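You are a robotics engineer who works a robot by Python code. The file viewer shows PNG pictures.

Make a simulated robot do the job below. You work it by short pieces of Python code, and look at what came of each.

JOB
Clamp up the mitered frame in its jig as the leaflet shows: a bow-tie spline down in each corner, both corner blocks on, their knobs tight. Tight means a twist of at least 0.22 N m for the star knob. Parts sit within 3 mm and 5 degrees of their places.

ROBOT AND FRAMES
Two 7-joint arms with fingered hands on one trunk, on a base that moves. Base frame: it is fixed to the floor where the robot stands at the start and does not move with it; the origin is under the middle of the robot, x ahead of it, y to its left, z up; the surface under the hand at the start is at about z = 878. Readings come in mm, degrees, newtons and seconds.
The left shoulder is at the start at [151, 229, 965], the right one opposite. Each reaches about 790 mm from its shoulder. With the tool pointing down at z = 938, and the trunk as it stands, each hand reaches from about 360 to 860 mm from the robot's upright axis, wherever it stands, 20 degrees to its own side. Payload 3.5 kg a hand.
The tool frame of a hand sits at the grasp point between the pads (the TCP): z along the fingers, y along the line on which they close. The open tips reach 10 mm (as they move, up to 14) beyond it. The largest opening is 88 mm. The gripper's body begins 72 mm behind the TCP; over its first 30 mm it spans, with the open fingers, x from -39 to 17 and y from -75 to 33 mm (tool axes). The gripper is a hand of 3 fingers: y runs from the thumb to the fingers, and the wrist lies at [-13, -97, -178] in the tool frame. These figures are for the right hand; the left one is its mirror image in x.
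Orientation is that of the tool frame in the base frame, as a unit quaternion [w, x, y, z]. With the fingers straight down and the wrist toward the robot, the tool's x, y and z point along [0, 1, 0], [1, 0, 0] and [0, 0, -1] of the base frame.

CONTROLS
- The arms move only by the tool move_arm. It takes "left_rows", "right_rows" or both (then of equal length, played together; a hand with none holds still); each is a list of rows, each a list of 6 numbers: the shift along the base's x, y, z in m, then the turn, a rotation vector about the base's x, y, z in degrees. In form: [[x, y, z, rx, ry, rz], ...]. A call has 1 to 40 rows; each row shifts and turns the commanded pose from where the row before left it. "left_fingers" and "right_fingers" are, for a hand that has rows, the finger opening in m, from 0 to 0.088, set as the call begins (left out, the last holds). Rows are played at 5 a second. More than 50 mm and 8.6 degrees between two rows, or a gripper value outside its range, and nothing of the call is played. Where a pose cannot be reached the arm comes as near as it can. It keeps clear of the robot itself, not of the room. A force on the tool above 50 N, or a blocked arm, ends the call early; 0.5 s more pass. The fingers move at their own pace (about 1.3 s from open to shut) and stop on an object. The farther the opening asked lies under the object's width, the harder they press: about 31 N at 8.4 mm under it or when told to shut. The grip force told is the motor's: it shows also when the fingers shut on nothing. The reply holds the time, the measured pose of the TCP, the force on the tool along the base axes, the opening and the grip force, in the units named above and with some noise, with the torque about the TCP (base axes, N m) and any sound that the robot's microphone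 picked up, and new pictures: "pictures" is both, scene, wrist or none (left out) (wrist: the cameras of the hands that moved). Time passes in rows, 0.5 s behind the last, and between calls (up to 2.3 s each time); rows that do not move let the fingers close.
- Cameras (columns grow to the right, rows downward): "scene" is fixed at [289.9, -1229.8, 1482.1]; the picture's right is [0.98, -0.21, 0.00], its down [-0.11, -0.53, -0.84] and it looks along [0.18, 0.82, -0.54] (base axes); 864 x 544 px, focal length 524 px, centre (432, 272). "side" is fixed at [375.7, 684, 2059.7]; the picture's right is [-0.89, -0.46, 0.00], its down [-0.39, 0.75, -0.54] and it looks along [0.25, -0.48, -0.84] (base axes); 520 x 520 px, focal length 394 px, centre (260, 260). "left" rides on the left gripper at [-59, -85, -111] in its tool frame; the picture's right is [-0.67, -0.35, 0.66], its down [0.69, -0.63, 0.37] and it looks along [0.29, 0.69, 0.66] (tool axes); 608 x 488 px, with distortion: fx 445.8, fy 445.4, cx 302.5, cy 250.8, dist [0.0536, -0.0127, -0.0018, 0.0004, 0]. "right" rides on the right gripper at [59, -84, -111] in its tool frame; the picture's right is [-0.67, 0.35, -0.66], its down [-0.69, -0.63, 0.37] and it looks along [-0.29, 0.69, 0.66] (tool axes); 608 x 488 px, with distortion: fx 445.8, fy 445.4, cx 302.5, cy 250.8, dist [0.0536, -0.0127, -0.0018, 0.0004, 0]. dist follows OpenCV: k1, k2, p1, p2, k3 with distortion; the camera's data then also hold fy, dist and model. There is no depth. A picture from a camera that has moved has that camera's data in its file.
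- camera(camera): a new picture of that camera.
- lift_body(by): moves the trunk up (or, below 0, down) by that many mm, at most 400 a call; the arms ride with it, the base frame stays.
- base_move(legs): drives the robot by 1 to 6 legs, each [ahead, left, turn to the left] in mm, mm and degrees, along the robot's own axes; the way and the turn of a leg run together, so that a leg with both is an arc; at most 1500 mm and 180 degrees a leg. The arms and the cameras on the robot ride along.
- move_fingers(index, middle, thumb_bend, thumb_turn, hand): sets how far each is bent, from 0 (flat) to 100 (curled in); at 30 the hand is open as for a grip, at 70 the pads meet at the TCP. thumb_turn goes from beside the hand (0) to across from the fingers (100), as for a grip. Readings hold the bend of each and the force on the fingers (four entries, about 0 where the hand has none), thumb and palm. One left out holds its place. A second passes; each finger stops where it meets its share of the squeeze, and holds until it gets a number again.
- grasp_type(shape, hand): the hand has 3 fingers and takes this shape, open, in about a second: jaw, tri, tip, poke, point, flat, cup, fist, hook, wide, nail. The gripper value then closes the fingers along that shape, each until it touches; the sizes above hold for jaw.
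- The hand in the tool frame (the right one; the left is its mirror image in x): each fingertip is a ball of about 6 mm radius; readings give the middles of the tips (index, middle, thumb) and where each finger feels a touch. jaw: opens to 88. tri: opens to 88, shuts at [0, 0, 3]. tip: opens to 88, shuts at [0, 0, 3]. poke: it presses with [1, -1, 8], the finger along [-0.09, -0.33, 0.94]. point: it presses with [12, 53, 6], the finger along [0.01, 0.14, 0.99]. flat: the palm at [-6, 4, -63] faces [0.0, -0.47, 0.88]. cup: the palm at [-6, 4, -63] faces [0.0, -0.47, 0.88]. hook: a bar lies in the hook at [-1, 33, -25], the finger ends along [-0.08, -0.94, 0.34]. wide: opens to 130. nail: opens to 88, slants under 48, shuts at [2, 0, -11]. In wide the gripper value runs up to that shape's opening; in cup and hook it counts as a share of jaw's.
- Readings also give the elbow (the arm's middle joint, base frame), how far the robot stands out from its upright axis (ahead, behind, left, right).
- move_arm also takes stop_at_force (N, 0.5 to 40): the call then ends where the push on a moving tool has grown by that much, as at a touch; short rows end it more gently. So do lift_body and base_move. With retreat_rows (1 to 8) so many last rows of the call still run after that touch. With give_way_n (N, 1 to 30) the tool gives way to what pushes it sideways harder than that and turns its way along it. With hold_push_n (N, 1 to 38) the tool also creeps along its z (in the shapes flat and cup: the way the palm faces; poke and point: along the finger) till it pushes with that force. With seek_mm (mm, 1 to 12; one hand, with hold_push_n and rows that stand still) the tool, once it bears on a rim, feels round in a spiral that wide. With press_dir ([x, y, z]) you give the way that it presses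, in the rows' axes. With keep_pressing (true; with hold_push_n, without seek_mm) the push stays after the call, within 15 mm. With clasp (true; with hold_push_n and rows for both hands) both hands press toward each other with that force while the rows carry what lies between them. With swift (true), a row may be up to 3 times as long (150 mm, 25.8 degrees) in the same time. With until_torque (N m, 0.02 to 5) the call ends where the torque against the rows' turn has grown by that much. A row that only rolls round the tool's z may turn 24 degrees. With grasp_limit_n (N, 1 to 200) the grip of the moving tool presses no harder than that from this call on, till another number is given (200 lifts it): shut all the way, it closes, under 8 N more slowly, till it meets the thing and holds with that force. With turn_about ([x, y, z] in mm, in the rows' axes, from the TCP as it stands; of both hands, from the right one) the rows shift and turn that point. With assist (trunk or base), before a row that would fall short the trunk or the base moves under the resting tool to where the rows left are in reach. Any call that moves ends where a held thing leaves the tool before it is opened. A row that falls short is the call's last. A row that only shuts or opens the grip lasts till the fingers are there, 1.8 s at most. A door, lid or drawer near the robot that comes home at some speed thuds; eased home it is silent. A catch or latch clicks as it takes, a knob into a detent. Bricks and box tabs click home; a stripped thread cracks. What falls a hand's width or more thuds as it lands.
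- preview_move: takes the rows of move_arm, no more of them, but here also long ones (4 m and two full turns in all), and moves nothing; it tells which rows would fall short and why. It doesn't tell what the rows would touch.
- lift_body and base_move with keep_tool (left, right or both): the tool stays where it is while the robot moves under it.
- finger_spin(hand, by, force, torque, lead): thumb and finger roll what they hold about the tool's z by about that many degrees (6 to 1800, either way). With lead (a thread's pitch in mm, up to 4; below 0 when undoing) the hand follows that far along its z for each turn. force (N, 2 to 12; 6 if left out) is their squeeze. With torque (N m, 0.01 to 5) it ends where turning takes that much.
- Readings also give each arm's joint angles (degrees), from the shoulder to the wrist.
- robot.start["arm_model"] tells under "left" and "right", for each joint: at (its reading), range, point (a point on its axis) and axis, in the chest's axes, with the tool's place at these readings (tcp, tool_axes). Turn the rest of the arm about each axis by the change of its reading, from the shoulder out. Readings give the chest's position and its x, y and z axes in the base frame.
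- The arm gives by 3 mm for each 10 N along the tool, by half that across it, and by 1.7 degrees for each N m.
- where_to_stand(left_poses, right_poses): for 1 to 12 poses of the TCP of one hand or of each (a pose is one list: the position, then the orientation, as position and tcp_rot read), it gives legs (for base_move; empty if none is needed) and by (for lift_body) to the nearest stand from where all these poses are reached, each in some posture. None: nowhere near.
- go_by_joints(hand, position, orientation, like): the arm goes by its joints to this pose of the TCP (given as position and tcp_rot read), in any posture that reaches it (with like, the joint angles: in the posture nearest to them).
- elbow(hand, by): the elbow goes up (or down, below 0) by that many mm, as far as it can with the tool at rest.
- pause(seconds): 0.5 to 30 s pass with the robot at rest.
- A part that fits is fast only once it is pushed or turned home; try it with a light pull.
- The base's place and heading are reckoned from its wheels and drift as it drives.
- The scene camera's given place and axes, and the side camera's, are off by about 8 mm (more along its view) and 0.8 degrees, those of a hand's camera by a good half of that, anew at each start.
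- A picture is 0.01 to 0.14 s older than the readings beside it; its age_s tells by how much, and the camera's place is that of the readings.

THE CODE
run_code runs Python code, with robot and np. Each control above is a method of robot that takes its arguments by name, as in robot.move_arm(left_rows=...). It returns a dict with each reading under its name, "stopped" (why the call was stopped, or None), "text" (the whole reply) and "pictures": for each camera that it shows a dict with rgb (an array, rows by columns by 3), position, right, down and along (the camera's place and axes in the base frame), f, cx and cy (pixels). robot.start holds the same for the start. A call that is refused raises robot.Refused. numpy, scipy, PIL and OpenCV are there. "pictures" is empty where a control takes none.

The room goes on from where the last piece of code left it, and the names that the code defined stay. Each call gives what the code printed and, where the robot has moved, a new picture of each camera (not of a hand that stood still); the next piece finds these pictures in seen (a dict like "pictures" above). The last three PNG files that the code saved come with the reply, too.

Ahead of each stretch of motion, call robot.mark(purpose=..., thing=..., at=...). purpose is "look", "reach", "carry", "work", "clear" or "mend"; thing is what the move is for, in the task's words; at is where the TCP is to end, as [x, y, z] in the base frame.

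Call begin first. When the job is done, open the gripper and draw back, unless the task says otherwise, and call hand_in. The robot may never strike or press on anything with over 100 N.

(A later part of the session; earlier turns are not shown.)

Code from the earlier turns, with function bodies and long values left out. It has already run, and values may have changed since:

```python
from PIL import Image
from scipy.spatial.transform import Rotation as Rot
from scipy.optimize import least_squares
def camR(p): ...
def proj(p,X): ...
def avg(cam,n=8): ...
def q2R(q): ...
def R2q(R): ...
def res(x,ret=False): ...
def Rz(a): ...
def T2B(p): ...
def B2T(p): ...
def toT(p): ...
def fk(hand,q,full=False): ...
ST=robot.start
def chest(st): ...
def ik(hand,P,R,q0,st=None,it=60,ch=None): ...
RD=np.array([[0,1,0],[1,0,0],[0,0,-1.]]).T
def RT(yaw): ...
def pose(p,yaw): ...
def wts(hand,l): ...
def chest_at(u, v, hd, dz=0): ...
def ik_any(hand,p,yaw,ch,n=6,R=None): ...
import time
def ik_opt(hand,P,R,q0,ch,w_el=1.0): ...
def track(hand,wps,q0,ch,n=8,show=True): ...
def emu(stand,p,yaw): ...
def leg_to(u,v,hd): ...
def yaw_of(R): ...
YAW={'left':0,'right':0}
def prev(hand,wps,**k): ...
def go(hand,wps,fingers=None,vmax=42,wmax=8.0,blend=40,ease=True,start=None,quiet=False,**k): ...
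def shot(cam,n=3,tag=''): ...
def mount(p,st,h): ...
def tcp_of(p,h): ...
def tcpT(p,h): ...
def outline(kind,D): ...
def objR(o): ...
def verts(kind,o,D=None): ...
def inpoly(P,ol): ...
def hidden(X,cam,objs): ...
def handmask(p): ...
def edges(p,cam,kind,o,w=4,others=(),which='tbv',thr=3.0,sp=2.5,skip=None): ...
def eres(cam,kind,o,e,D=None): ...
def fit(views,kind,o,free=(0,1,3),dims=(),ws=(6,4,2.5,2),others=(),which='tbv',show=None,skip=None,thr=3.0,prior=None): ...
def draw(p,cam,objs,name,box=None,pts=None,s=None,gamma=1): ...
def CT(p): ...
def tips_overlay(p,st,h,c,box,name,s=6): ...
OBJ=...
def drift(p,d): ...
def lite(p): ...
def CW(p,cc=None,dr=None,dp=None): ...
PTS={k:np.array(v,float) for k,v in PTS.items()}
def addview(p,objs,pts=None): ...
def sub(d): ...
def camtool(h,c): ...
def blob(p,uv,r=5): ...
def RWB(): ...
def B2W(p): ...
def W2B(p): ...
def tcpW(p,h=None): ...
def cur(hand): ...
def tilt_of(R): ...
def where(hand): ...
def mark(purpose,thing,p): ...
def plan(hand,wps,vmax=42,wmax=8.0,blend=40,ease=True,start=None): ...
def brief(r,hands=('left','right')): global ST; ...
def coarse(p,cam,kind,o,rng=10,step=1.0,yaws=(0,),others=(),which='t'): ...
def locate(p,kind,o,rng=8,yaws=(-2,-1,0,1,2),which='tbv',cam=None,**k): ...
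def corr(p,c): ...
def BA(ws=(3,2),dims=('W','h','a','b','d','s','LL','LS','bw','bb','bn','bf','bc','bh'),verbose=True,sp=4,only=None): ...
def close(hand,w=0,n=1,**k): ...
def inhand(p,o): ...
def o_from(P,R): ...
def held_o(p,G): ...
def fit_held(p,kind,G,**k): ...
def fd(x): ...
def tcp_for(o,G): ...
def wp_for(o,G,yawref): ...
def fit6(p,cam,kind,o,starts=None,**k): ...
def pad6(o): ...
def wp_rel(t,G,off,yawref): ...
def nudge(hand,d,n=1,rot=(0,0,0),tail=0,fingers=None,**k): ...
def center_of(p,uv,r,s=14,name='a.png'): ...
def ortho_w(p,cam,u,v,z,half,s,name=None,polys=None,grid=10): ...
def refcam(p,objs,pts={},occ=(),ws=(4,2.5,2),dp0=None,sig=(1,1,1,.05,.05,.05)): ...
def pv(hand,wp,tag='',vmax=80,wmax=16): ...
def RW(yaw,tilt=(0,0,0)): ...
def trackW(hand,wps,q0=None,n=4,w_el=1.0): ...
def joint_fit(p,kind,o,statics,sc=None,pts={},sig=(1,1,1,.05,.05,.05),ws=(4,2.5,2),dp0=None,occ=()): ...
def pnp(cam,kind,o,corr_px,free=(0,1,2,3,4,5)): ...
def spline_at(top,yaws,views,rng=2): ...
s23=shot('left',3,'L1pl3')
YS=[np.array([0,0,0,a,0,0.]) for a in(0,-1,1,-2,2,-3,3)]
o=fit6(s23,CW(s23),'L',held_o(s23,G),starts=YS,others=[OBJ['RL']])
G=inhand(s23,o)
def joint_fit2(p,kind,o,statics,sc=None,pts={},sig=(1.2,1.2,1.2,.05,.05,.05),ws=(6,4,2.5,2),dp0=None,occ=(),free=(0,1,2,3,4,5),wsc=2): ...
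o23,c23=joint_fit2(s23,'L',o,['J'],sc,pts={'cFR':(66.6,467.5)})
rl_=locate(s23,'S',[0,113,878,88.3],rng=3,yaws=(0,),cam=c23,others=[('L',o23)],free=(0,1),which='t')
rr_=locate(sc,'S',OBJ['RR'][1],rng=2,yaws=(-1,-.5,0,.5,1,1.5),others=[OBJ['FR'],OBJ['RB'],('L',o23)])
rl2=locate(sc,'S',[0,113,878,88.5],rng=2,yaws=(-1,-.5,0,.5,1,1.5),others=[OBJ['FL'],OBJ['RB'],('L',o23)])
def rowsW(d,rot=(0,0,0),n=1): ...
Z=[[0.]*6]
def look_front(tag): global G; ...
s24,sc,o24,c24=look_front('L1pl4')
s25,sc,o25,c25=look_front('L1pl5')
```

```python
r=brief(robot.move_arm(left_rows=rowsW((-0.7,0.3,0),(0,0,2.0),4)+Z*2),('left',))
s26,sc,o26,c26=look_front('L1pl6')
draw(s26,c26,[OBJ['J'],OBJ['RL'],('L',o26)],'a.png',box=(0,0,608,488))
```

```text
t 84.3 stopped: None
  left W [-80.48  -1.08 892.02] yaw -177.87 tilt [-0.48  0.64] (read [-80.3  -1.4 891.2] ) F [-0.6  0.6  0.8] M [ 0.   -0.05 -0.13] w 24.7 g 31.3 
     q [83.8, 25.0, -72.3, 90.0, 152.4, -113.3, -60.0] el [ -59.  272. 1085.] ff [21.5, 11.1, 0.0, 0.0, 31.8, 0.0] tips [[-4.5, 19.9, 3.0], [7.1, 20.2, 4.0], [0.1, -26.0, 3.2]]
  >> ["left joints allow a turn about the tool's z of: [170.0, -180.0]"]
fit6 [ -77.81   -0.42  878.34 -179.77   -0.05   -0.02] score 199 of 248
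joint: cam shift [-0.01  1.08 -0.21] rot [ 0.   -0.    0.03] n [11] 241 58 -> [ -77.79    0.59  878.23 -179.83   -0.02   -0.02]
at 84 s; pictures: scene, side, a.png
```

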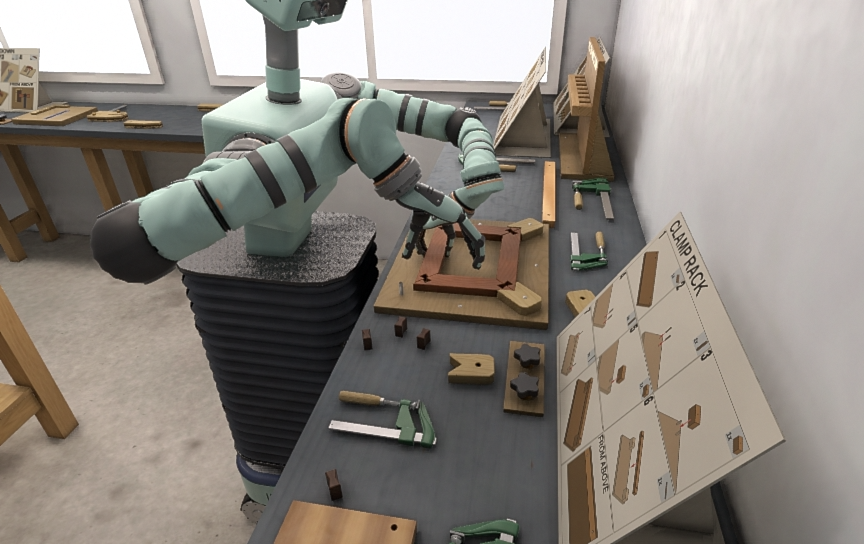

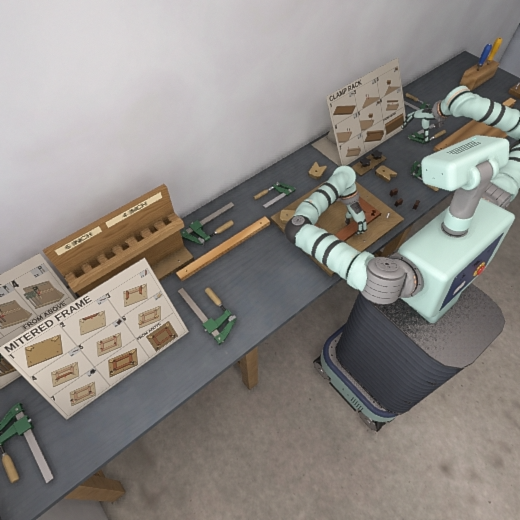

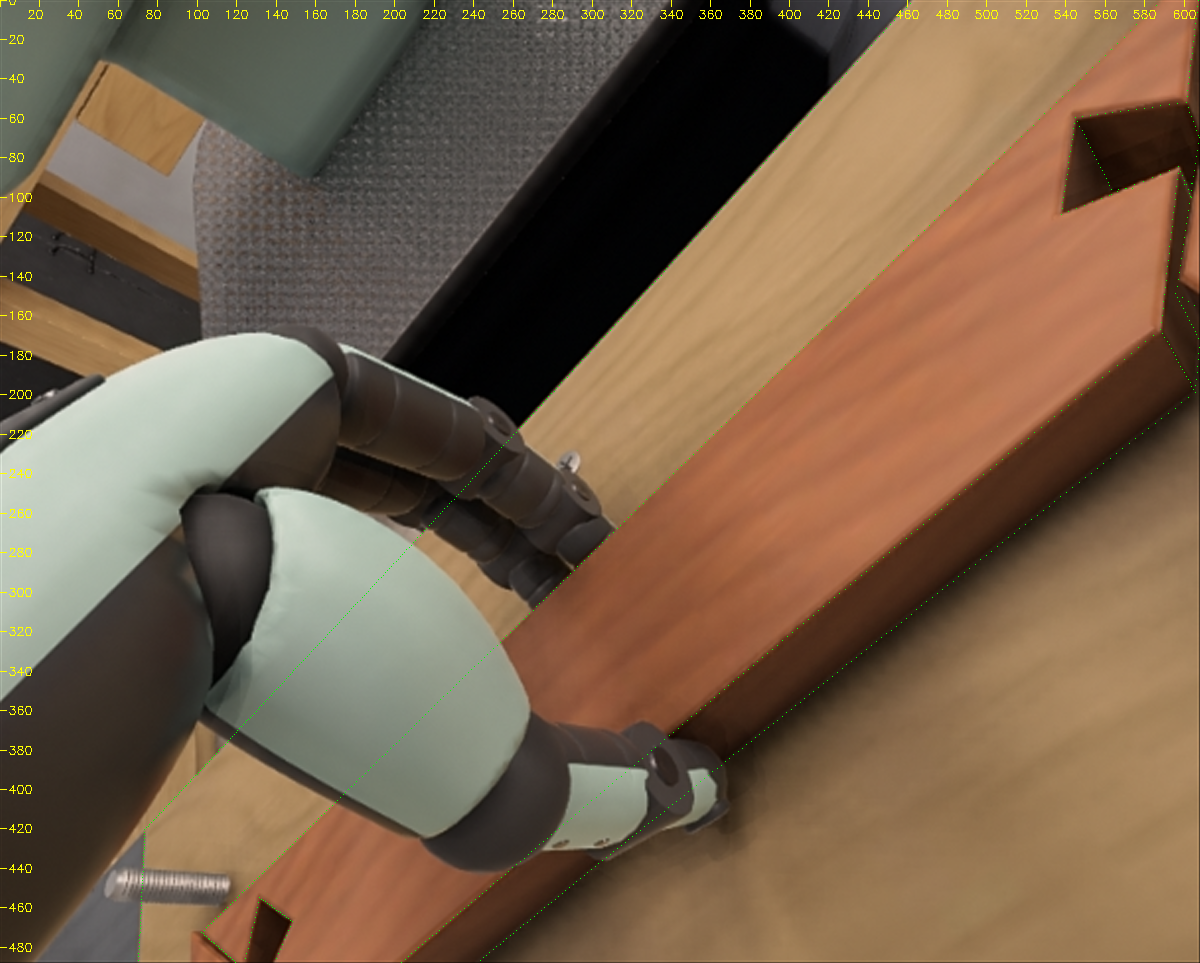

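```python
OBJ['RF']=('L',np.array([o26[0],o26[1],878,o26[3]]))
mark('mend','short frame rail',(-62,-138,891))
wp=[((-62,-165,960),0),((-62,-153,892),0)]
rr=prev('right',wp)
r=brief(robot.grasp_type(shape='tip',hand='right'),('right',))
rows,Q=plan('right',wp,vmax=36,blend=35)
lrows=rowsW((-1.6,0,0),n=len(rows))
r=brief(robot.move_arm(right_rows=rows,left_rows=lrows,right_fingers=0.0))
t1=shot('right',3,'Rpush'); s27,sc,o27,c27=look_front('L1pl7')
draw(t1,CW(t1),[OBJ['J'],OBJ['RR'],('L',o27),OBJ['RB'],OBJ['FR']],'a.png',box=(0,0,608,488))
```

```text
10 rows: right hand would fall short: row 9, 10 (row 9: joint 1, 2, 4 at its end (1 is at the shoulder); short by 14.0 mm and 0.0 degrees; the last pose is in reach with the trunk moved by 50.0 mm; with assist the robot looks for a place from which the rows are in reach)
right fingertips at the last pose, as now bent (base frame): [[490.0, -426.0, 891.0], [486.0, -439.0, 890.0], [398.0, -391.0, 892.0]]
t 85.2 stopped: None
  right W [  -4.19 -351.52 1095.26] yaw 0.45 tilt [0.12 0.12] (read [  -3.4 -351.  1095.5] ) F [ 0.1 -0.1  0.5] M [-0.01  0.02  0.04] w 85.9 g 0.1 
     q [11.1, 98.3, 22.7, 122.9, 114.6, -92.0, 67.4] el [-326. -521. 1189.] ff [0.0, 0.0, 0.0, 0.0, 0.0, 0.0] tips [[-0.5, 48.7, 2.3], [-6.7, -2.4, -35.1], [0.4, -49.8, 0.6]]
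t 88.5 stopped: None
  left W [-82.53  -1.54 892.  ] yaw -177.81 tilt [-0.52  0.72] (read [-83.8  -0.9 890.8] ) F [-0.6  0.5  0.4] M [0.01 0.05 0.01] w 25.8 g 31.5 
     q [82.7, 24.5, -72.6, 89.7, 151.5, -113.0, -60.5] el [ -66.  272. 1087.] ff [20.2, 14.7, 0.0, 0.0, 32.2, 0.0] tips [[-2.1, 19.9, 2.6], [7.9, 21.2, 3.0], [1.2, -24.9, 1.3]]
  right W [ -61.41 -157.93  911.67] yaw 0.09 tilt [0.14 0.13] (read [ -59.7 -158.3  912.5] ) F [-0.2 -0.4 -0.2] M [0.01 0.02 0.02] w 5.6 g 0.0 
     q [-67.2, 147.2, 62.9, 142.1, 63.1, -77.5, 136.9] el [-171. -407. 1256.] ff [0.0, 0.1, 0.1, 0.1, 0.0, 0.0] tips [[0.5, 7.1, 3.6], [-7.1, -3.2, -38.5], [0.7, -11.0, 2.8]]
  >> ['right hand out of reach, approached as far as the arm can: row 10 (row 10: joint 1, 2, 4 at its end (1 is at the shoulder); short by 12.0 mm and 0.0 degrees)', "left joints allow a turn about the tool's z of: [90.0, -180.0]", "right joints allow a turn about the tool's z of: [0.0, -50.0]"]
fit6 [ -80.7    -0.85  878.45 -178.24   -0.32   -0.27] score 223 of 300
joint: cam shift [-1.06  1.25 -0.8 ] rot [0.01 0.01 0.02] n [10] 297 59 -> [ -81.76    0.42  877.64 -178.27   -0.32   -0.27]
at 88 s; pictures: scene, right, side, a.png
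```

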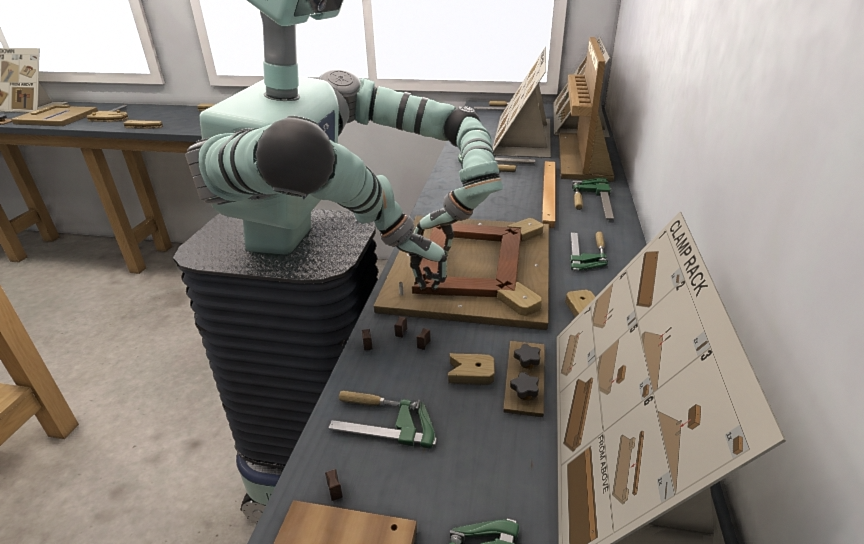

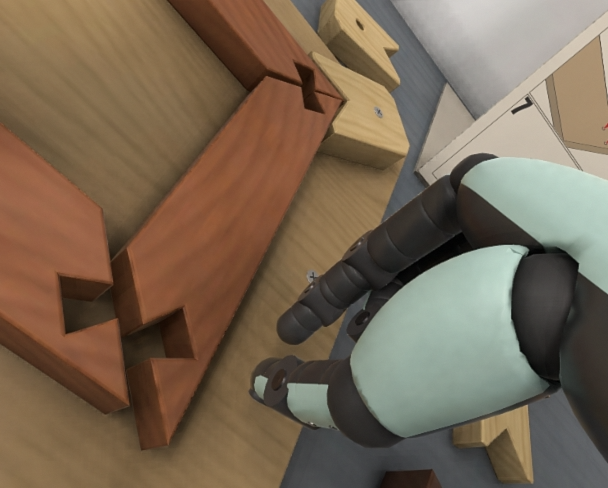

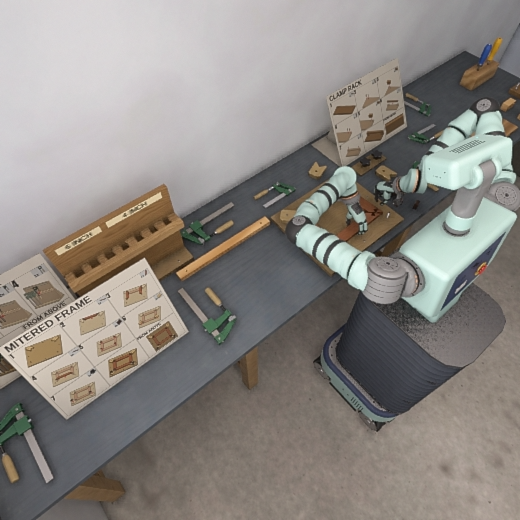

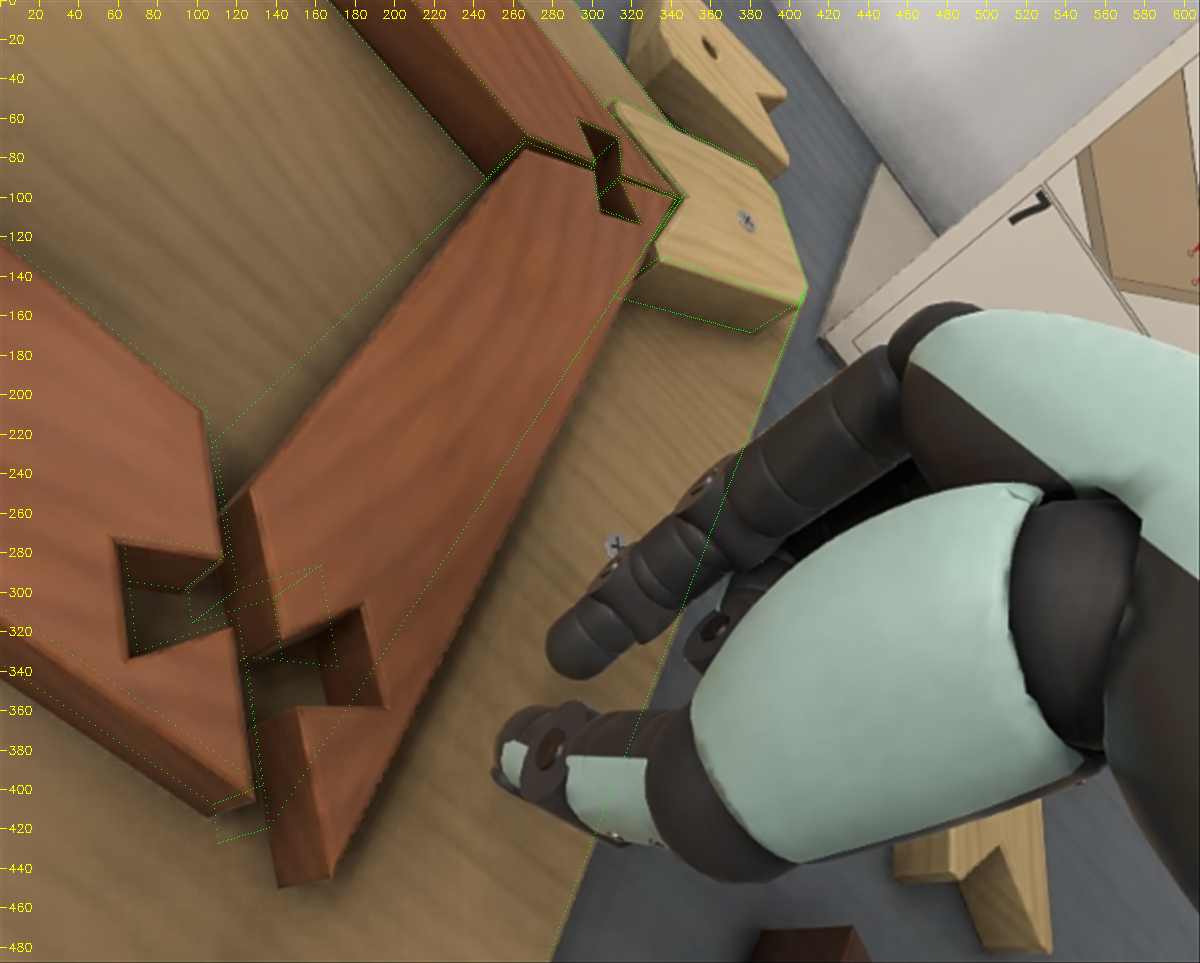

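```python
v=addview(t1,['J','FR'],{'BR':blob(t1,(378.5,112),8),'SR':(312.3,276.5)}); vt1=v
rr_=pnp(CW(t1),'S',[-2,-117,878,-85],{0:(168,445),5:(127.5,247),6:(266,75),11:(344,101)},free=(0,1,3))[:4] if False else None
V=verts('S',[-2,-117,878,-85]); print({i:np.round(proj(CW(t1),V[i])).tolist() for i in range(12)})
def chest_lift(dl):
    cp,cR=chest(ST); p0=np.degrees(np.arcsin(-cR[2,0])); p1=max(0,p0-dl*16/170)
    ax=cR[:,1]; Rn=Rot.from_rotvec(ax*np.radians(p1-p0)).as_matrix()@cR
    return cp-299*cR[:,2]+299*Rn[:,2]+[0,0,dl],Rn
print(ST['chest position'],ST['trunk travel left (down, up)'])
good=[60,60,-50,120,75,-80,70]
for dl in(0,55):
    ch=chest_lift(dl); print('lift',dl)
    for nm,p,y in[('FRpush',(-88,-118,891),135),('FRpush',(-88,-118,891),-35),('P1end',(-99,-247,886),83),('P1w',(-99,-247,886),-7),('P2w',(-51,-273,886),-13),('P3end',(-135,-300,886),110),('P3w',(-135,-300,886),20),('P4w',(-100,-600,886),30),
        ('BR',(80,-110,905),45),('BR',(80,-110,905),-45),('BL',(80,110,905),45),('FR',(-80,-110,905),45),('FL',(-80,110,905),45),('FL',(-80,110,905),135),('B1',(45,-328,874),96),('B2',(233,-118,874),20),('stR',(-115,-145,892),135),('stL',(-115,145,892),45),('knob',(130,-370,895),20),('knobR',(-120,-150,925),60)]:
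        q,e,el=ik_opt('right',W2B(p),RW(y),np.array(good[:6]+[120-y*1.1]),ch)
        q,e,el=ik_opt('right',W2B(p),RW(y),q,ch); print('  ',nm,y,np.round(q),round(e,1),np.round(el))
```

```text
{0: [341.0, 98.0], 1: [313.0, 89.0], 2: [324.0, 112.0], 3: [303.0, 106.0], 4: [300.0, 85.0], 5: [266.0, 74.0], 6: [130.0, 246.0], 7: [147.0, 321.0], 8: [185.0, 305.0], 9: [197.0, 355.0], 10: [154.0, 354.0], 11: [172.0, 438.0]}
[186.4, -121.8, 1146.4] [-218.0, 237.0]
lift 0
   FRpush 135 [ 59.  58. -55. 116. 137. -95. -43.] 0.0 [-157. -430. 1066.]
   FRpush -35 [ 170.  -21. -147.  133.  103.  -10.  172.] 23.7 [-286.   40. 1319.]
   P1end 83 [ 22.  92. -32. 129. 124. -55. -37.] 0.0 [-316. -522. 1147.]
   P1w -7 [   8.   30.   -0.  144.   78. -141.   87.] 33.0 [-345. -376.  881.]
   P2w -13 [  17.   73.  -23.  144.   65. -104.  108.] 0.0 [-310. -505. 1045.]
   P3end 110 [ 10.  93. -19. 122. 144. -80. -64.] 0.0 [-336. -525. 1145.]
   P3w 20 [-28. 147. -18. 144. -37. -35. 170.] 13.2 [-249. -407. 1341.]
   P4w 30 [ 118.  122. -147.   84.  164.  -51.  -70.] 7.8 [-398. -514. 1211.]
   BR 45 [ 59.  56. -50. 110.  83. -71.  37.] 0.0 [-152. -422. 1060.]
   BR -45 [ 106.   42. -105.  105.  100. -102.  167.] 0.0 [ -71. -295. 1221.]
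   BL 45 [ 84.  26. -72.  89.  74. -69.  61.] 0.0 [ -63. -246. 1095.]
   FR 45 [ 34.  55. -34. 144.  77. -95.  59.] 0.2 [-231. -446.  990.]
   FL 45 [ 84.  26. -79. 121.  68. -90.  98.] 0.0 [ -63. -246. 1094.]
   FL 135 [ 83.  23. -71.  92. 130. -80. -34.] 0.0 [ -64. -234. 1089.]
   B1 96 [  42.   67.  -31.   82.  141. -101.  -50.] 0.0 [-222. -476. 1059.]
   B2 20 [ 74.  41. -63.  70.  76. -61.  45.] 0.0 [ -89. -336. 1080.]
   stR 135 [ 56.  66. -55. 123. 137. -92. -45.] 0.0 [-183. -457. 1080.]
   stL 45 [ 88.  17. -83. 118.  67. -92. 108.] 0.0 [ -62. -197. 1098.]
   knob 20 [ 40.  73. -31.  91.  93. -62.  18.] 0.0 [-241. -491. 1078.]
   knobR 60 [  18.   30.   -1.  144.  114. -134.   43.] 13.4 [-291. -370.  889.]
lift 55
   FRpush 135 [ 49.  50. -56. 105. 131. -97. -50.] 0.0 [-187. -409. 1085.]
   FRpush -35 [  31.   34.  -55.  132.   80. -164.  172.] 14.8 [-244. -358.  980.]
   P1end 83 [ 27.  82. -48. 119. 118. -53. -41.] 0.0 [-317. -513. 1161.]
   P1w -7 [ 12.  68. -39. 142.  47. -95. 104.] 0.0 [-346. -496. 1079.]
   P2w -13 [ 26.  74. -49. 133.  51. -89. 110.] 0.0 [-307. -501. 1120.]
   P3end 110 [ 19.  82. -38. 113. 136. -80. -66.] 0.0 [-336. -517. 1156.]
   P3w 20 [-11.  92. -24. 139.  40. -43.  65.] 0.0 [-404. -528. 1199.]
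   P4w 30 [-13.  70.  15.  72. 127. -76. -44.] 0.0 [-429. -511. 1105.]
   BR 45 [ 52.  49. -55.  98.  78. -62.  28.] 0.0 [-176. -403. 1094.]
   BR -45 [  75.   36.  -81.   94.   86. -119.  161.] 0.0 [-106. -312. 1151.]
   BL 45 [ 72.  19. -71.  77.  69. -62.  50.] 0.0 [-102. -229. 1115.]
   FR 45 [ 34.  58. -50. 134.  62. -75.  53.] 0.0 [-254. -454. 1068.]
   FL 45 [ 64.  21. -75. 112.  58. -87.  84.] 0.0 [-121. -256. 1075.]
   FL 135 [ 68.  15. -66.  80. 124. -88. -40.] 0.0 [-112. -219. 1090.]
   B1 96 [ 42.  58. -38.  67. 136. -99. -60.] 0.0 [-222. -447. 1095.]
   B2 20 [ 66.  28. -58.  49.  73. -53.  29.] 0.0 [-114. -287. 1103.]
   stR 135 [ 47.  57. -57. 112. 131. -93. -52.] 0.0 [-209. -439. 1101.]
   stL 45 [ 62.  13. -77. 109.  55. -92.  89.] 0.0 [-130. -217. 1055.]
   knob 20 [ 41.  66. -43.  79.  91. -52.  10.] 0.0 [-242. -471. 1120.]
   knobR 60 [ 25.  70. -40. 139.  78. -65.  26.] 0.0 [-301. -493. 1103.]
at 88 s; pictures: none, as the robot has not moved
```

```python
OBJ['RR']=('S',locate(t1,'S',[-2,-117,878,-85],rng=3,others=[OBJ['FR'],OBJ['RB']]))
mark('clear','long frame rail',(-82,0,947))
r=close('left',54)
r=brief(robot.lift_body(by=55)); print(r['chest position'],r['chest axes'],r['trunk travel left (down, up)'])
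def jpath(hand,q1,n=10):
    q0=np.array(ST[hand+'_joint angles']); cp,cR=chest(ST)
    for t in np.linspace(0,1,n+1):
        p,R,pts,axs=fk(hand,q0*(1-t)+np.array(q1)*t,True); print('   ',np.round(B2W(cp+cR@p)),'z axis',np.round(RWB().T@cR@R[:,2],2),'elbow',np.round(B2W(cp+cR@pts[3])))
qg,e,el=ik_opt('right',W2B((-95,-150,990)),RW(135),np.array([49,55,-56,105,131,-97,-50.]),chest(ST)); print(qg,e); jpath('right',qg)
```

```text
S [  -3.3  -117.15  878.    -85.44] {} n [395] med 0.46
t 90.0 stopped: None
  left W [-82.39  -1.59 891.89] yaw -177.83 tilt [-0.54  0.71] (read [-83.7  -1.  890.7] ) F [-0.1 -0.9  0.1] M [ 0.02  0.04 -0.04] w 54.7 g 0.1 
     q [82.7, 24.5, -72.6, 89.7, 151.4, -113.0, -60.5] el [ -66.  272. 1087.] ff [0.0, 0.0, 0.0, 0.0, 0.1, 0.0] tips [[-4.6, 33.2, 3.1], [9.7, 33.2, 3.5], [-0.7, -33.7, 2.0]]
  >> ["left joints allow a turn about the tool's z of: [90.0, -180.0]"]
t 92.2 stopped: None
  left W [-81.94  -0.83 946.82] yaw -177.84 tilt [-0.56  0.65] (read [-83.9  -0.7 944.5] ) F [ 0.3 -0.1 -0.3] M [-0.02 -0.01  0.05] w 55.7 g 0.1 
     q [80.8, 22.8, -73.3, 84.8, 153.2, -114.9, -63.0] el [ -80.  264. 1142.] ff [0.0, 0.1, 0.1, 0.0, 0.0, 0.0] tips [[-4.6, 33.2, 3.1], [9.7, 33.2, 3.5], [-0.2, -34.2, 3.3]]
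  right W [ -68.16 -157.81  989.11] yaw -0.01 tilt [ 0.33 -2.85] (read [ -66.4 -158.2  988.8] ) F [ 0.4 -0.7 -0. ] M [ 0.01  0.   -0.  ] w 0.0 g 31.0 
     q [-66.8, 146.6, 63.5, 142.5, 64.3, -77.5, 136.2] el [-194. -409. 1322.] ff [0.0, 0.0, 0.1, 0.0, 0.0, 0.2] tips [[2.7, -6.2, 0.1], [-6.8, -2.9, -39.2], [-5.5, 2.9, -0.1]]
[171.3, -115.3, 1196.8] [[0.9178, -0.3865, -0.0912], [0.3882, 0.9216, 0.0009], [0.0837, -0.0363, 0.9958]] [-273.0, 182.0]
[  59.19   64.28  -51.66  116.28  147.69 -100.31  -42.97] 0.005098095918821168
    [ -71. -156.  989.] z axis [ 0.05  0.   -1.  ] elbow [-198. -408. 1321.]
    [ -48. -249. 1014.] z axis [ 0.05 -0.26 -0.96] elbow [-241. -433. 1346.]
    [ -50. -326. 1037.] z axis [-0.04 -0.42 -0.91] elbow [-284. -458. 1352.]
    [ -67. -379. 1047.] z axis [-0.16 -0.48 -0.86] elbow [-322. -481. 1340.]
    [ -86. -405. 1040.] z axis [-0.27 -0.46 -0.85] elbow [-347. -502. 1311.]
    [-100. -404. 1021.] z axis [-0.32 -0.43 -0.85] elbow [-357. -517. 1273.]
    [-103. -379. 1000.] z axis [-0.32 -0.38 -0.87] elbow [-347. -525. 1231.]
    [ -98. -334.  984.] z axis [-0.26 -0.34 -0.9 ] elbow [-320. -522. 1192.]
    [ -91. -276.  977.] z axis [-0.16 -0.26 -0.95] elbow [-279. -509. 1163.]
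    [ -88. -212.  980.] z axis [-0.06 -0.15 -0.99] elbow [-229. -484. 1149.]
    [ -95. -150.  990.] z axis [ 0.  0. -1.] elbow [-177. -448. 1151.]
at 94 s; pictures: scene, right, left, side
```

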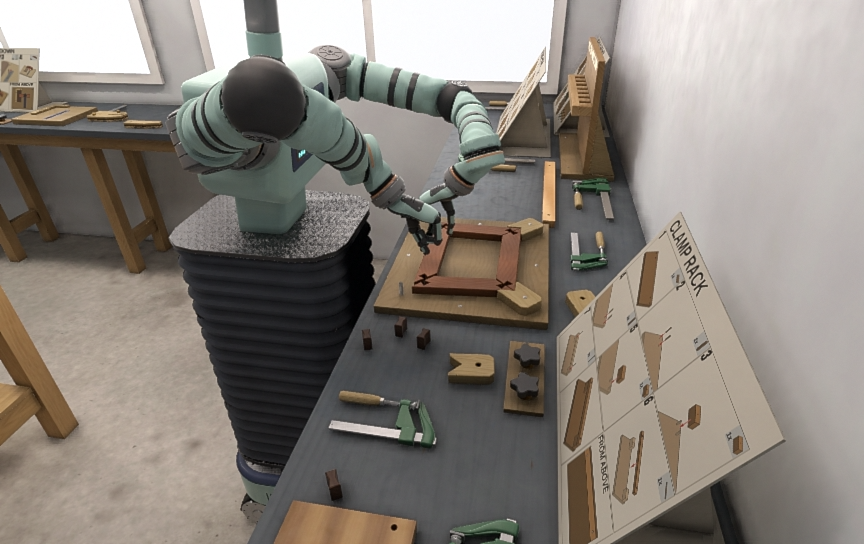

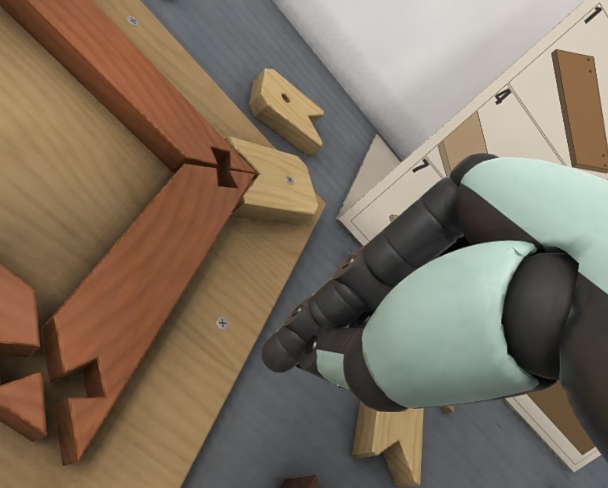

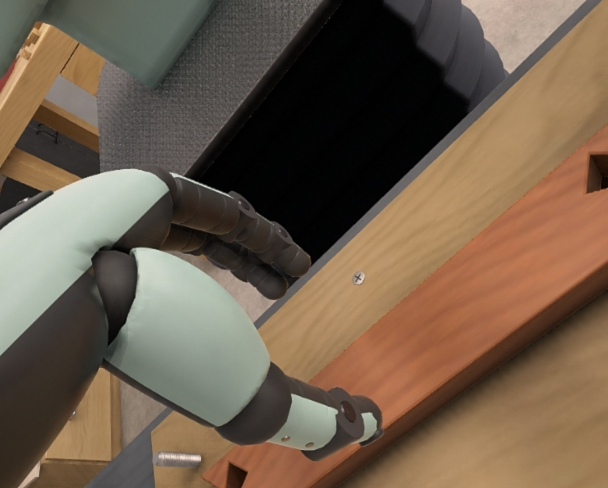

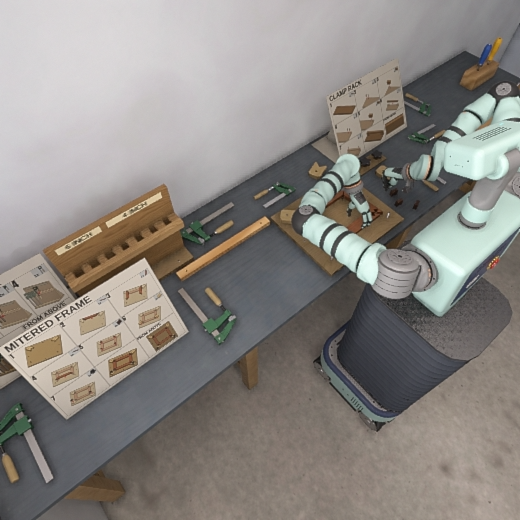

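```python
t2=shot('right',3,'Rup'); l2=shot('left',3,'Lup'); sc=shot('scene',6,'up')
rf=locate(l2,'L',[-81,0,878,-178.3],rng=4); OBJ['RF']=('L',rf)
OBJ['RL']=('S',locate(sc,'S',OBJ['RL'][1],rng=2,yaws=(-1,-.5,0,.5,1),others=[OBJ['FL'],OBJ['RB'],OBJ['RF']]))
mark('mend','front-left corner of the frame',(-89,113,892))
wp=[((-97,110,946),-140),((-100,124,925),-135)]
rr=prev('left',wp+[((-89,113,892),-135)])
assert 'every row' in rr['text']
rows,Q=plan('left',wp,vmax=30)
r=brief(robot.move_arm(left_rows=rows,right_rows=Z*len(rows),left_fingers=.052,right_fingers=.052)); YAW['left']=-135
mark('mend','front-right corner of the frame',(-89,-113,892))
qg,e,el=ik_opt('right',W2B((-95,-240,990)),RW(115),qg,chest(ST)); print(qg,e)
try:
    r=brief(robot.go_by_joints(hand='right',position=[float(a) for a in W2B((-95,-240,990))],orientation=R2q(RW(115)),like=[float(a) for a in qg]),('right',)); YAW['right']=115
except robot.Refused as ex: print('refused',ex)
```

```text
L [ -79.91   -0.24  878.   -179.3 ] {} n [153] med 0.27
S [  1.79 112.88 878.    88.76] {} n [81] med 0.12
9 rows: every row is in reach
left fingertips at the last pose, as now bent (base frame): [[491.0, -165.0, 887.0], [496.0, -178.0, 887.0], [555.0, -145.0, 888.0]]
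t 106.6 stopped: None
  left W [-100.37  122.98  925.33] yaw -135.00 tilt [0.28 0.02] (read [-100.9  123.2  923.3] ) F [ 0.1 -0.1 -0. ] M [-0.01 -0.04  0.05] w 53.0 g 0.0 
     q [62.2, 54.8, -65.3, 113.4, 133.8, -86.7, -46.8] el [-153.  439. 1130.] ff [0.0, 0.0, 0.1, 0.0, 0.0, 0.0] tips [[-4.6, 32.1, 3.5], [9.0, 32.1, 3.2], [0.2, -33.6, 3.5]]
  right W [ -67.21 -156.73  988.78] yaw 0.06 tilt [ 0.24 -2.83] (read [ -67.7 -157.1  989.6] ) F [-0.   0.1 -0.6] M [0.05 0.02 0.01] w 52.2 g 0.0 
     q [-66.7, 146.6, 63.6, 142.5, 64.4, -77.6, 136.2] el [-197. -408. 1323.] ff [0.0, 0.0, 0.1, 0.0, 0.0, 0.0] tips [[-0.6, 32.3, 3.2], [-6.8, -2.9, -39.2], [-0.5, -32.4, 3.8]]
  >> ["left joints allow a turn about the tool's z of: [200.0, -100.0]", "right joints allow a turn about the tool's z of: [0.0, -50.0]"]
[ 37.15  78.26 -31.55 117.83 147.18 -96.67 -43.11] 0.004605662545430987
t 109.6 stopped: None
  right W [ -96.55 -238.19  989.54] yaw 115.39 tilt [ 0.04 -0.01] (read [ -96.  -239.9  990. ] ) F [-0.8  0.5  0. ] M [-0.    0.   -0.02] w 52.0 g 0.1 
     q [36.7, 78.3, -30.9, 118.9, 146.9, -96.6, -42.6] el [-264. -506. 1155.] ff [0.0, 0.0, 0.1, 0.1, 0.1, 0.0] tips [[-0.6, 32.3, 3.2], [-6.8, -2.9, -39.2], [-0.5, -32.4, 3.8]]
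at 110 s; pictures: scene, right, left, side
```

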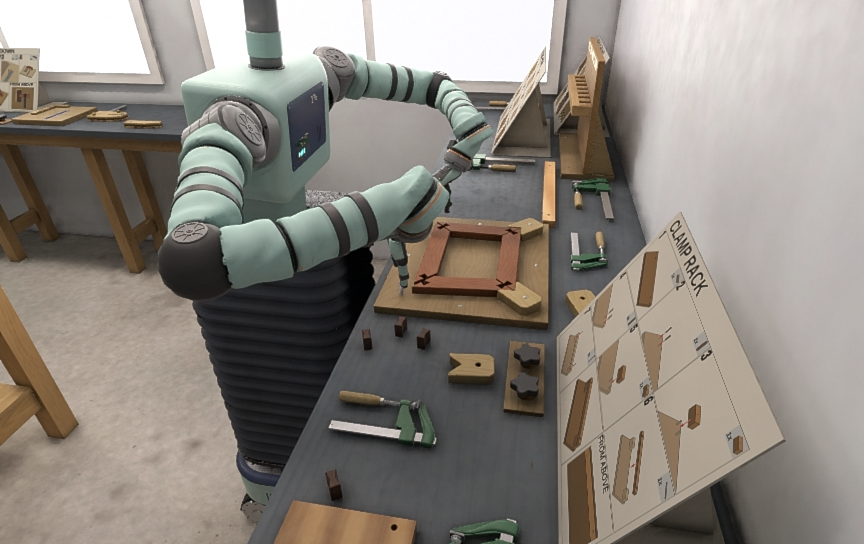

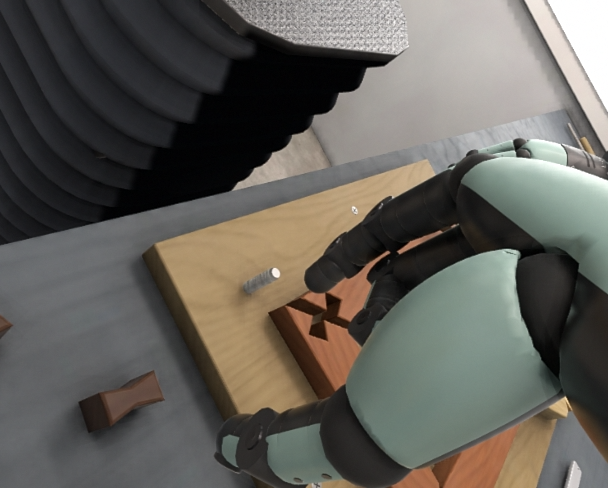

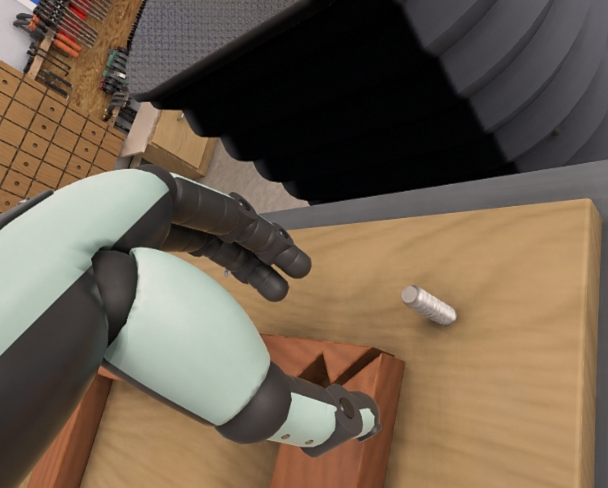

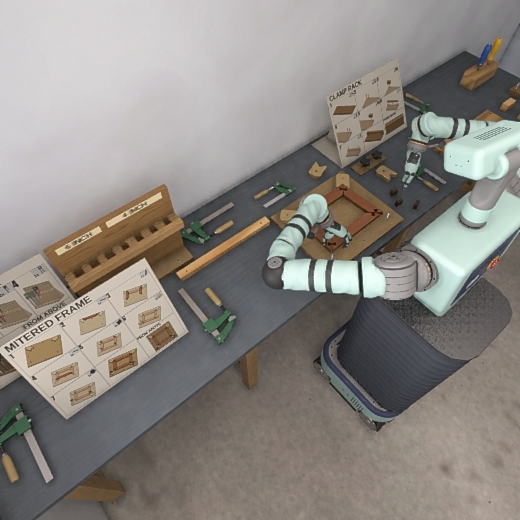

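```python
t3=shot('right',3,'Rc'); l3=shot('left',3,'Lc')
i1=center_of(t3,(275.5,272),20,name=None); i2=center_of(l3,(409,294),20,name=None); Image.fromarray(np.hstack([i1,i2])).save('c.png')
vt1['occ']=[OBJ['RR'],OBJ['RB'],OBJ['RF']]
v=addview(t2,['J','FR','B2','B1'],{'BR':blob(t2,(290,180),7),'SR':blob(t2,(222,323),8),'SB':blob(t2,(133,20.5),7)}); v['occ']=[OBJ['RR'],OBJ['RB'],OBJ['RF']]
v=addview(t3,['J'],{'stR':(275.5,272),'SF':(354.3,210)}); vt3=v
v=addview(l3,['J'],{'stL':(409,294)}); vl3=v; v['occ']=[OBJ['RL'],OBJ['RF']]
v=addview(l2,['J'],{'SF':blob(l2,(358.5,277.5),9)}); v['occ']=[OBJ['RF']]
t=time.time(); BA(ws=(6,3,2)); print(time.time()-t)
```

```text
left [ 1.37 -0.29 -6.9  -0.27 -0.1   0.48 -0.43] +- [0.37 0.37 0.56 0.07 0.05 0.06 0.16]
right [-0.93 -1.14  7.43 -0.02  0.27  0.13  0.31] +- [0.44 0.42 0.82 0.08 0.06 0.07 0.2 ]
scene [ 3.93  3.58 -0.32 -0.38 -1.05  0.76  0.2 ] +- [1.57 1.   4.3  0.05 0.08 0.07 0.42]
side [ 2.13 -1.29 -0.37  0.16 -0.32 -0.38 -0.  ] +- [4.77 5.01 6.9  0.2  0.19 0.12 0.51]
stand 0 [-2.03 -0.81  0.58  0.04 -0.    0.33] +- [0.77 0.77 0.53 0.04 0.05 0.1 ]
stand 1 [ 0.49 10.95  0.68  0.06 -0.01  0.69] +- [0.75 0.65 0.56 0.04 0.06 0.11]
stand 2 [1.   3.98 0.6  0.03 0.02 0.84] +- [0.3  0.28 0.49 0.03 0.04 0.08]
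B1 [  52.35 -327.51  860.   -173.65]; B2 [ 229.49 -109.38  860.    -69.27]; FL [ 120.13  149.93  878.   -134.99]; FR [ 119.92 -150.01  878.    135.13]; L1 [ -18.79  440.57  860.   -101.9 ]; L2 [-83.67 803.93 860.     0.14]; L2b [-68.14 888.4  860.    -0.44]; S1 [-43.8  232.71 860.   -91.36]; S2 [-31.51 330.72 860.   -94.34]; 
{'BL': [120.2, 149.9, 898.7], 'BR': [119.9, -150.0, 898.7], 'SB': [140.2, -0.0, 878.7], 'SF': [-140.2, 0.6, 878.6], 'SL': [0.2, 170.0, 878.8], 'SR': [0.1, -170.2, 878.6], 'bat': [164.6, 242.4, 880.3], 'bat2': [165.6, 578.0, 880.9], 'stL': [-120.0, 149.8, 907.6], 'stR': [-120.1, -150.0, 907.8]}
{'W': 39.83, 'h': 17.64, 'a': 4.95, 'b': 8.0, 'd': 13.28, 's': 28.04, 'LL': 260.01, 'LS': 200.11, 'bw': 26.0, 'bb': 25.93, 'bn': 27.65, 'bf': 48.11, 'bc': 7.95, 'bh': 19.79}
left A0 [-0.07 -0.03  0.8  -0.04 -0.06 -0.04] {'J': (36, 0.21), 'FL': (42, 0.09), 'L1': (135, 0.09), 'S1': (144, 0.21), 'S2': (131, 0.12)} {}
right A0 [-0.25  0.67 -0.12 -0.04 -0.    0.03] {'J': (71, 0.05), 'FL': (59, 0.17), 'FR': (55, 0.13)} {}
scene A0 [0. 0. 0. 0. 0. 0.] {'J': (153, 0.1), 'FL': (18, 0.09), 'FR': (22, 0.1), 'B1': (39, 0.07), 'L1': (61, 0.13), 'S2': (50, 0.13)} {}
side A2 [0. 0. 0. 0. 0. 0.] {'J': (94, 0.23), 'FR': (6, 0.14), 'L1': (40, 0.15), 'S1': (29, 0.07), 'S2': (30, 0.11), 'B2': (7, 0.21)} {}
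right A2 [-0.18  0.34  0.35 -0.01 -0.01  0.02] {'J': (49, 0.06), 'FL': (85, 0.1), 'FR': (56, 0.13)} {}
left A2 [-0.37  0.04  0.3  -0.02 -0.05  0.01] {'L1': (92, 0.17), 'S2': (37, 0.18)} {}
left L2pre [-0.26 -0.14 -0.26 -0.   -0.02  0.01] {'L2': (161, 0.1)} {}
left L2near [ 0.19  0.1   0.19 -0.01  0.02  0.01] {'L2b': (148, 0.18)} {}
right afterL [ 0.7  -0.13 -0.87  0.04  0.05 -0.02] {'J': (53, 0.08), 'FL': (85, 0.1), 'FR': (57, 0.07)} {}
left A3 [ 0.7   0.67 -0.32 -0.03  0.03  0.04] {'J': (30, 0.1)} {}
right A3 [ 0.63  0.31 -0.03 -0.07  0.04  0.07] {'J': (17, 0.18), 'B1': (142, 0.21), 'B2': (78, 0.15), 'FR': (10, 0.17)} {}
left L2pl [-0.03 -0.3  -0.32 -0.01  0.02 -0.04] {'J': (17, 0.06), 'FL': (47, 0.18), 'FR': (39, 0.17)} {}
left S1near [0.14 0.23 0.03 0.02 0.01 0.1 ] {'J': (73, 0.23), 'S1': (230, 0.27), 'FL': (36, 0.25)} {}
left S1pl [-0.34 -0.42 -0.45  0.05  0.01  0.  ] {'J': (17, 0.06), 'FR': (59, 0.36), 'B1': (74, 0.31)} {}
left S2pl [-0.14  0.52 -0.85 -0.03  0.01 -0.01] {'J': (16, 0.03), 'FL': (76, 0.12)} {}
left S2near [ 0.45  0.22  0.39  0.   -0.   -0.05] {'J': (62, 0.76), 'S2': (248, 0.19)} {}
right Rpush [-0.08 -0.65  0.41  0.   -0.01  0.  ] {'J': (21, 0.15), 'FR': (80, 0.26)} {}
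right Rup [-0.35 -0.93  0.93  0.08 -0.06 -0.07] {'J': (47, 0.07), 'FR': (68, 0.13), 'B2': (83, 0.23), 'B1': (58, 0.19)} {}
right Rc [-0.    1.02 -0.18 -0.02  0.   -0.03] {'J': (69, 0.08)} {}
left Lc [-0.1  -0.71 -0.56  0.02  0.01  0.01] {'J': (40, 0.14)} {}
left Lup [ 0.36 -1.15  0.48  0.07  0.03 -0.02] {'J': (32, 0.06)} {}
tips [[-0.5, 1.2], [-0.7, -0.6], [1.4, 1.9], [-0.3, 0.3], [-5.0, -1.9], [0.2, -1.2], [-1.6, -0.5]]
30.54359483718872
at 110 s; pictures: c.png
```

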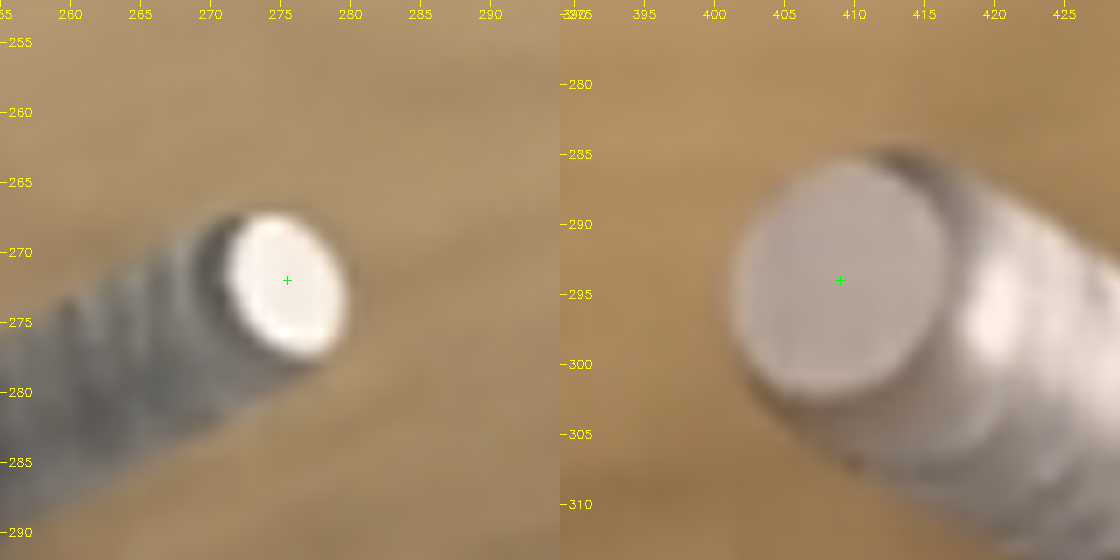

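```python
def stretch(Q,n):
    t=np.linspace(0,1,len(Q)); s=np.linspace(0,1,n+1); return np.stack([np.interp(s,t,Q[:,j]) for j in range(7)],1)
def Q2rows(Q):
    Rs=[Rot.from_rotvec(np.radians(q[4:])).as_matrix()@Rz(q[3])@RD for q in Q]; M=RWB()
    return [[float(a) for a in np.r_[M@(Q[i+1,:3]-Q[i,:3])/1000,M@np.degrees(Rot.from_matrix(Rs[i+1]@Rs[i].T).as_rotvec())]] for i in range(len(Q)-1)]
def go2(wl,wr,fl=None,fr=None,check=True,vmax=36,wmax=8,blend=25,**k):
    _,Ql=plan('left',wl,vmax,wmax,blend); _,Qr=plan('right',wr,vmax,wmax,blend); n=max(len(Ql),len(Qr))-1
    a=dict(left_rows=Q2rows(stretch(Ql,n)),right_rows=Q2rows(stretch(Qr,n)))
    if check:
        t=robot.preview_move(**a)['text']; assert 'every row' in t,t
    if fl is not None: a['left_fingers']=fl/1000
    if fr is not None: a['right_fingers']=fr/1000
    r=robot.move_arm(**a,**k); YAW['left']=wl[-1][1]; YAW['right']=wr[-1][1]; return brief(r)
_go=go
def go(hand,wps,check=True,**k):
    if check:
        rows,Q=plan(hand,wps,**{a:k[a] for a in('vmax','wmax','blend','ease','start') if a in k}); t=robot.preview_move(**{hand+'_rows':rows})['text']; assert 'every row' in t,t
    return _go(hand,wps,**k)
cl=CW(l3,dp=vl3['dp']); cr=CW(t3,dp=vt3['dp'])
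print(fit([(l3,cl),(t3,cr),(sc,CW(sc))],'L',OBJ['RF'][1],ws=(4,3,2),which='t'))
mark('mend','front corners of the frame',(-83,-113,892))
r=go2([((-97,123,915),-135),((-96,122,892.5),-135)],[((-91,-134,945),135),((-91,-133,892.5),135)],vmax=26)
l4=shot('left',3,'Lc2'); t4=shot('right',3,'Rc2')
```

```text
L [ -81.52   -0.21  878.   -179.88] {} n [66, 18, 48] med 0.32
[ -81.52   -0.21  878.   -179.88]
t 111.9 stopped: None
  left W [-95.62 121.57 892.93] yaw -134.92 tilt [-0.27  0.01] (read [-96.5 121.5 891.6] ) F [-0.   0.3  0.8] M [ 0.02 -0.   -0.  ] w 53.0 g 0.1 
     q [59.0, 52.3, -66.3, 109.7, 130.1, -85.3, -50.6] el [-158.  431. 1109.] ff [0.0, 0.0, 0.0, 0.0, 0.0, 0.0] tips [[-4.6, 32.1, 3.5], [9.0, 32.1, 3.2], [0.2, -33.6, 3.5]]
  right W [ -89.85 -133.24  892.66] yaw 134.56 tilt [-0.3  -0.02] (read [ -89.7 -133.7  892.6] ) F [-0.7 -0.5 -0.1] M [-0.01  0.03 -0.03] w 52.0 g 0.1 
     q [44.7, 51.8, -48.0, 109.9, 131.5, -103.0, -44.7] el [-190. -423. 1069.] ff [0.0, 0.0, 0.0, 0.1, 0.0, 0.0] tips [[-0.6, 32.3, 3.2], [-6.8, -2.9, -39.2], [-0.5, -32.4, 3.8]]
  >> ["left joints allow a turn about the tool's z of: [200.0, -150.0]", "right joints allow a turn about the tool's z of: [180.0, -190.0]"]
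at 112 s; pictures: scene, right, left, side
```

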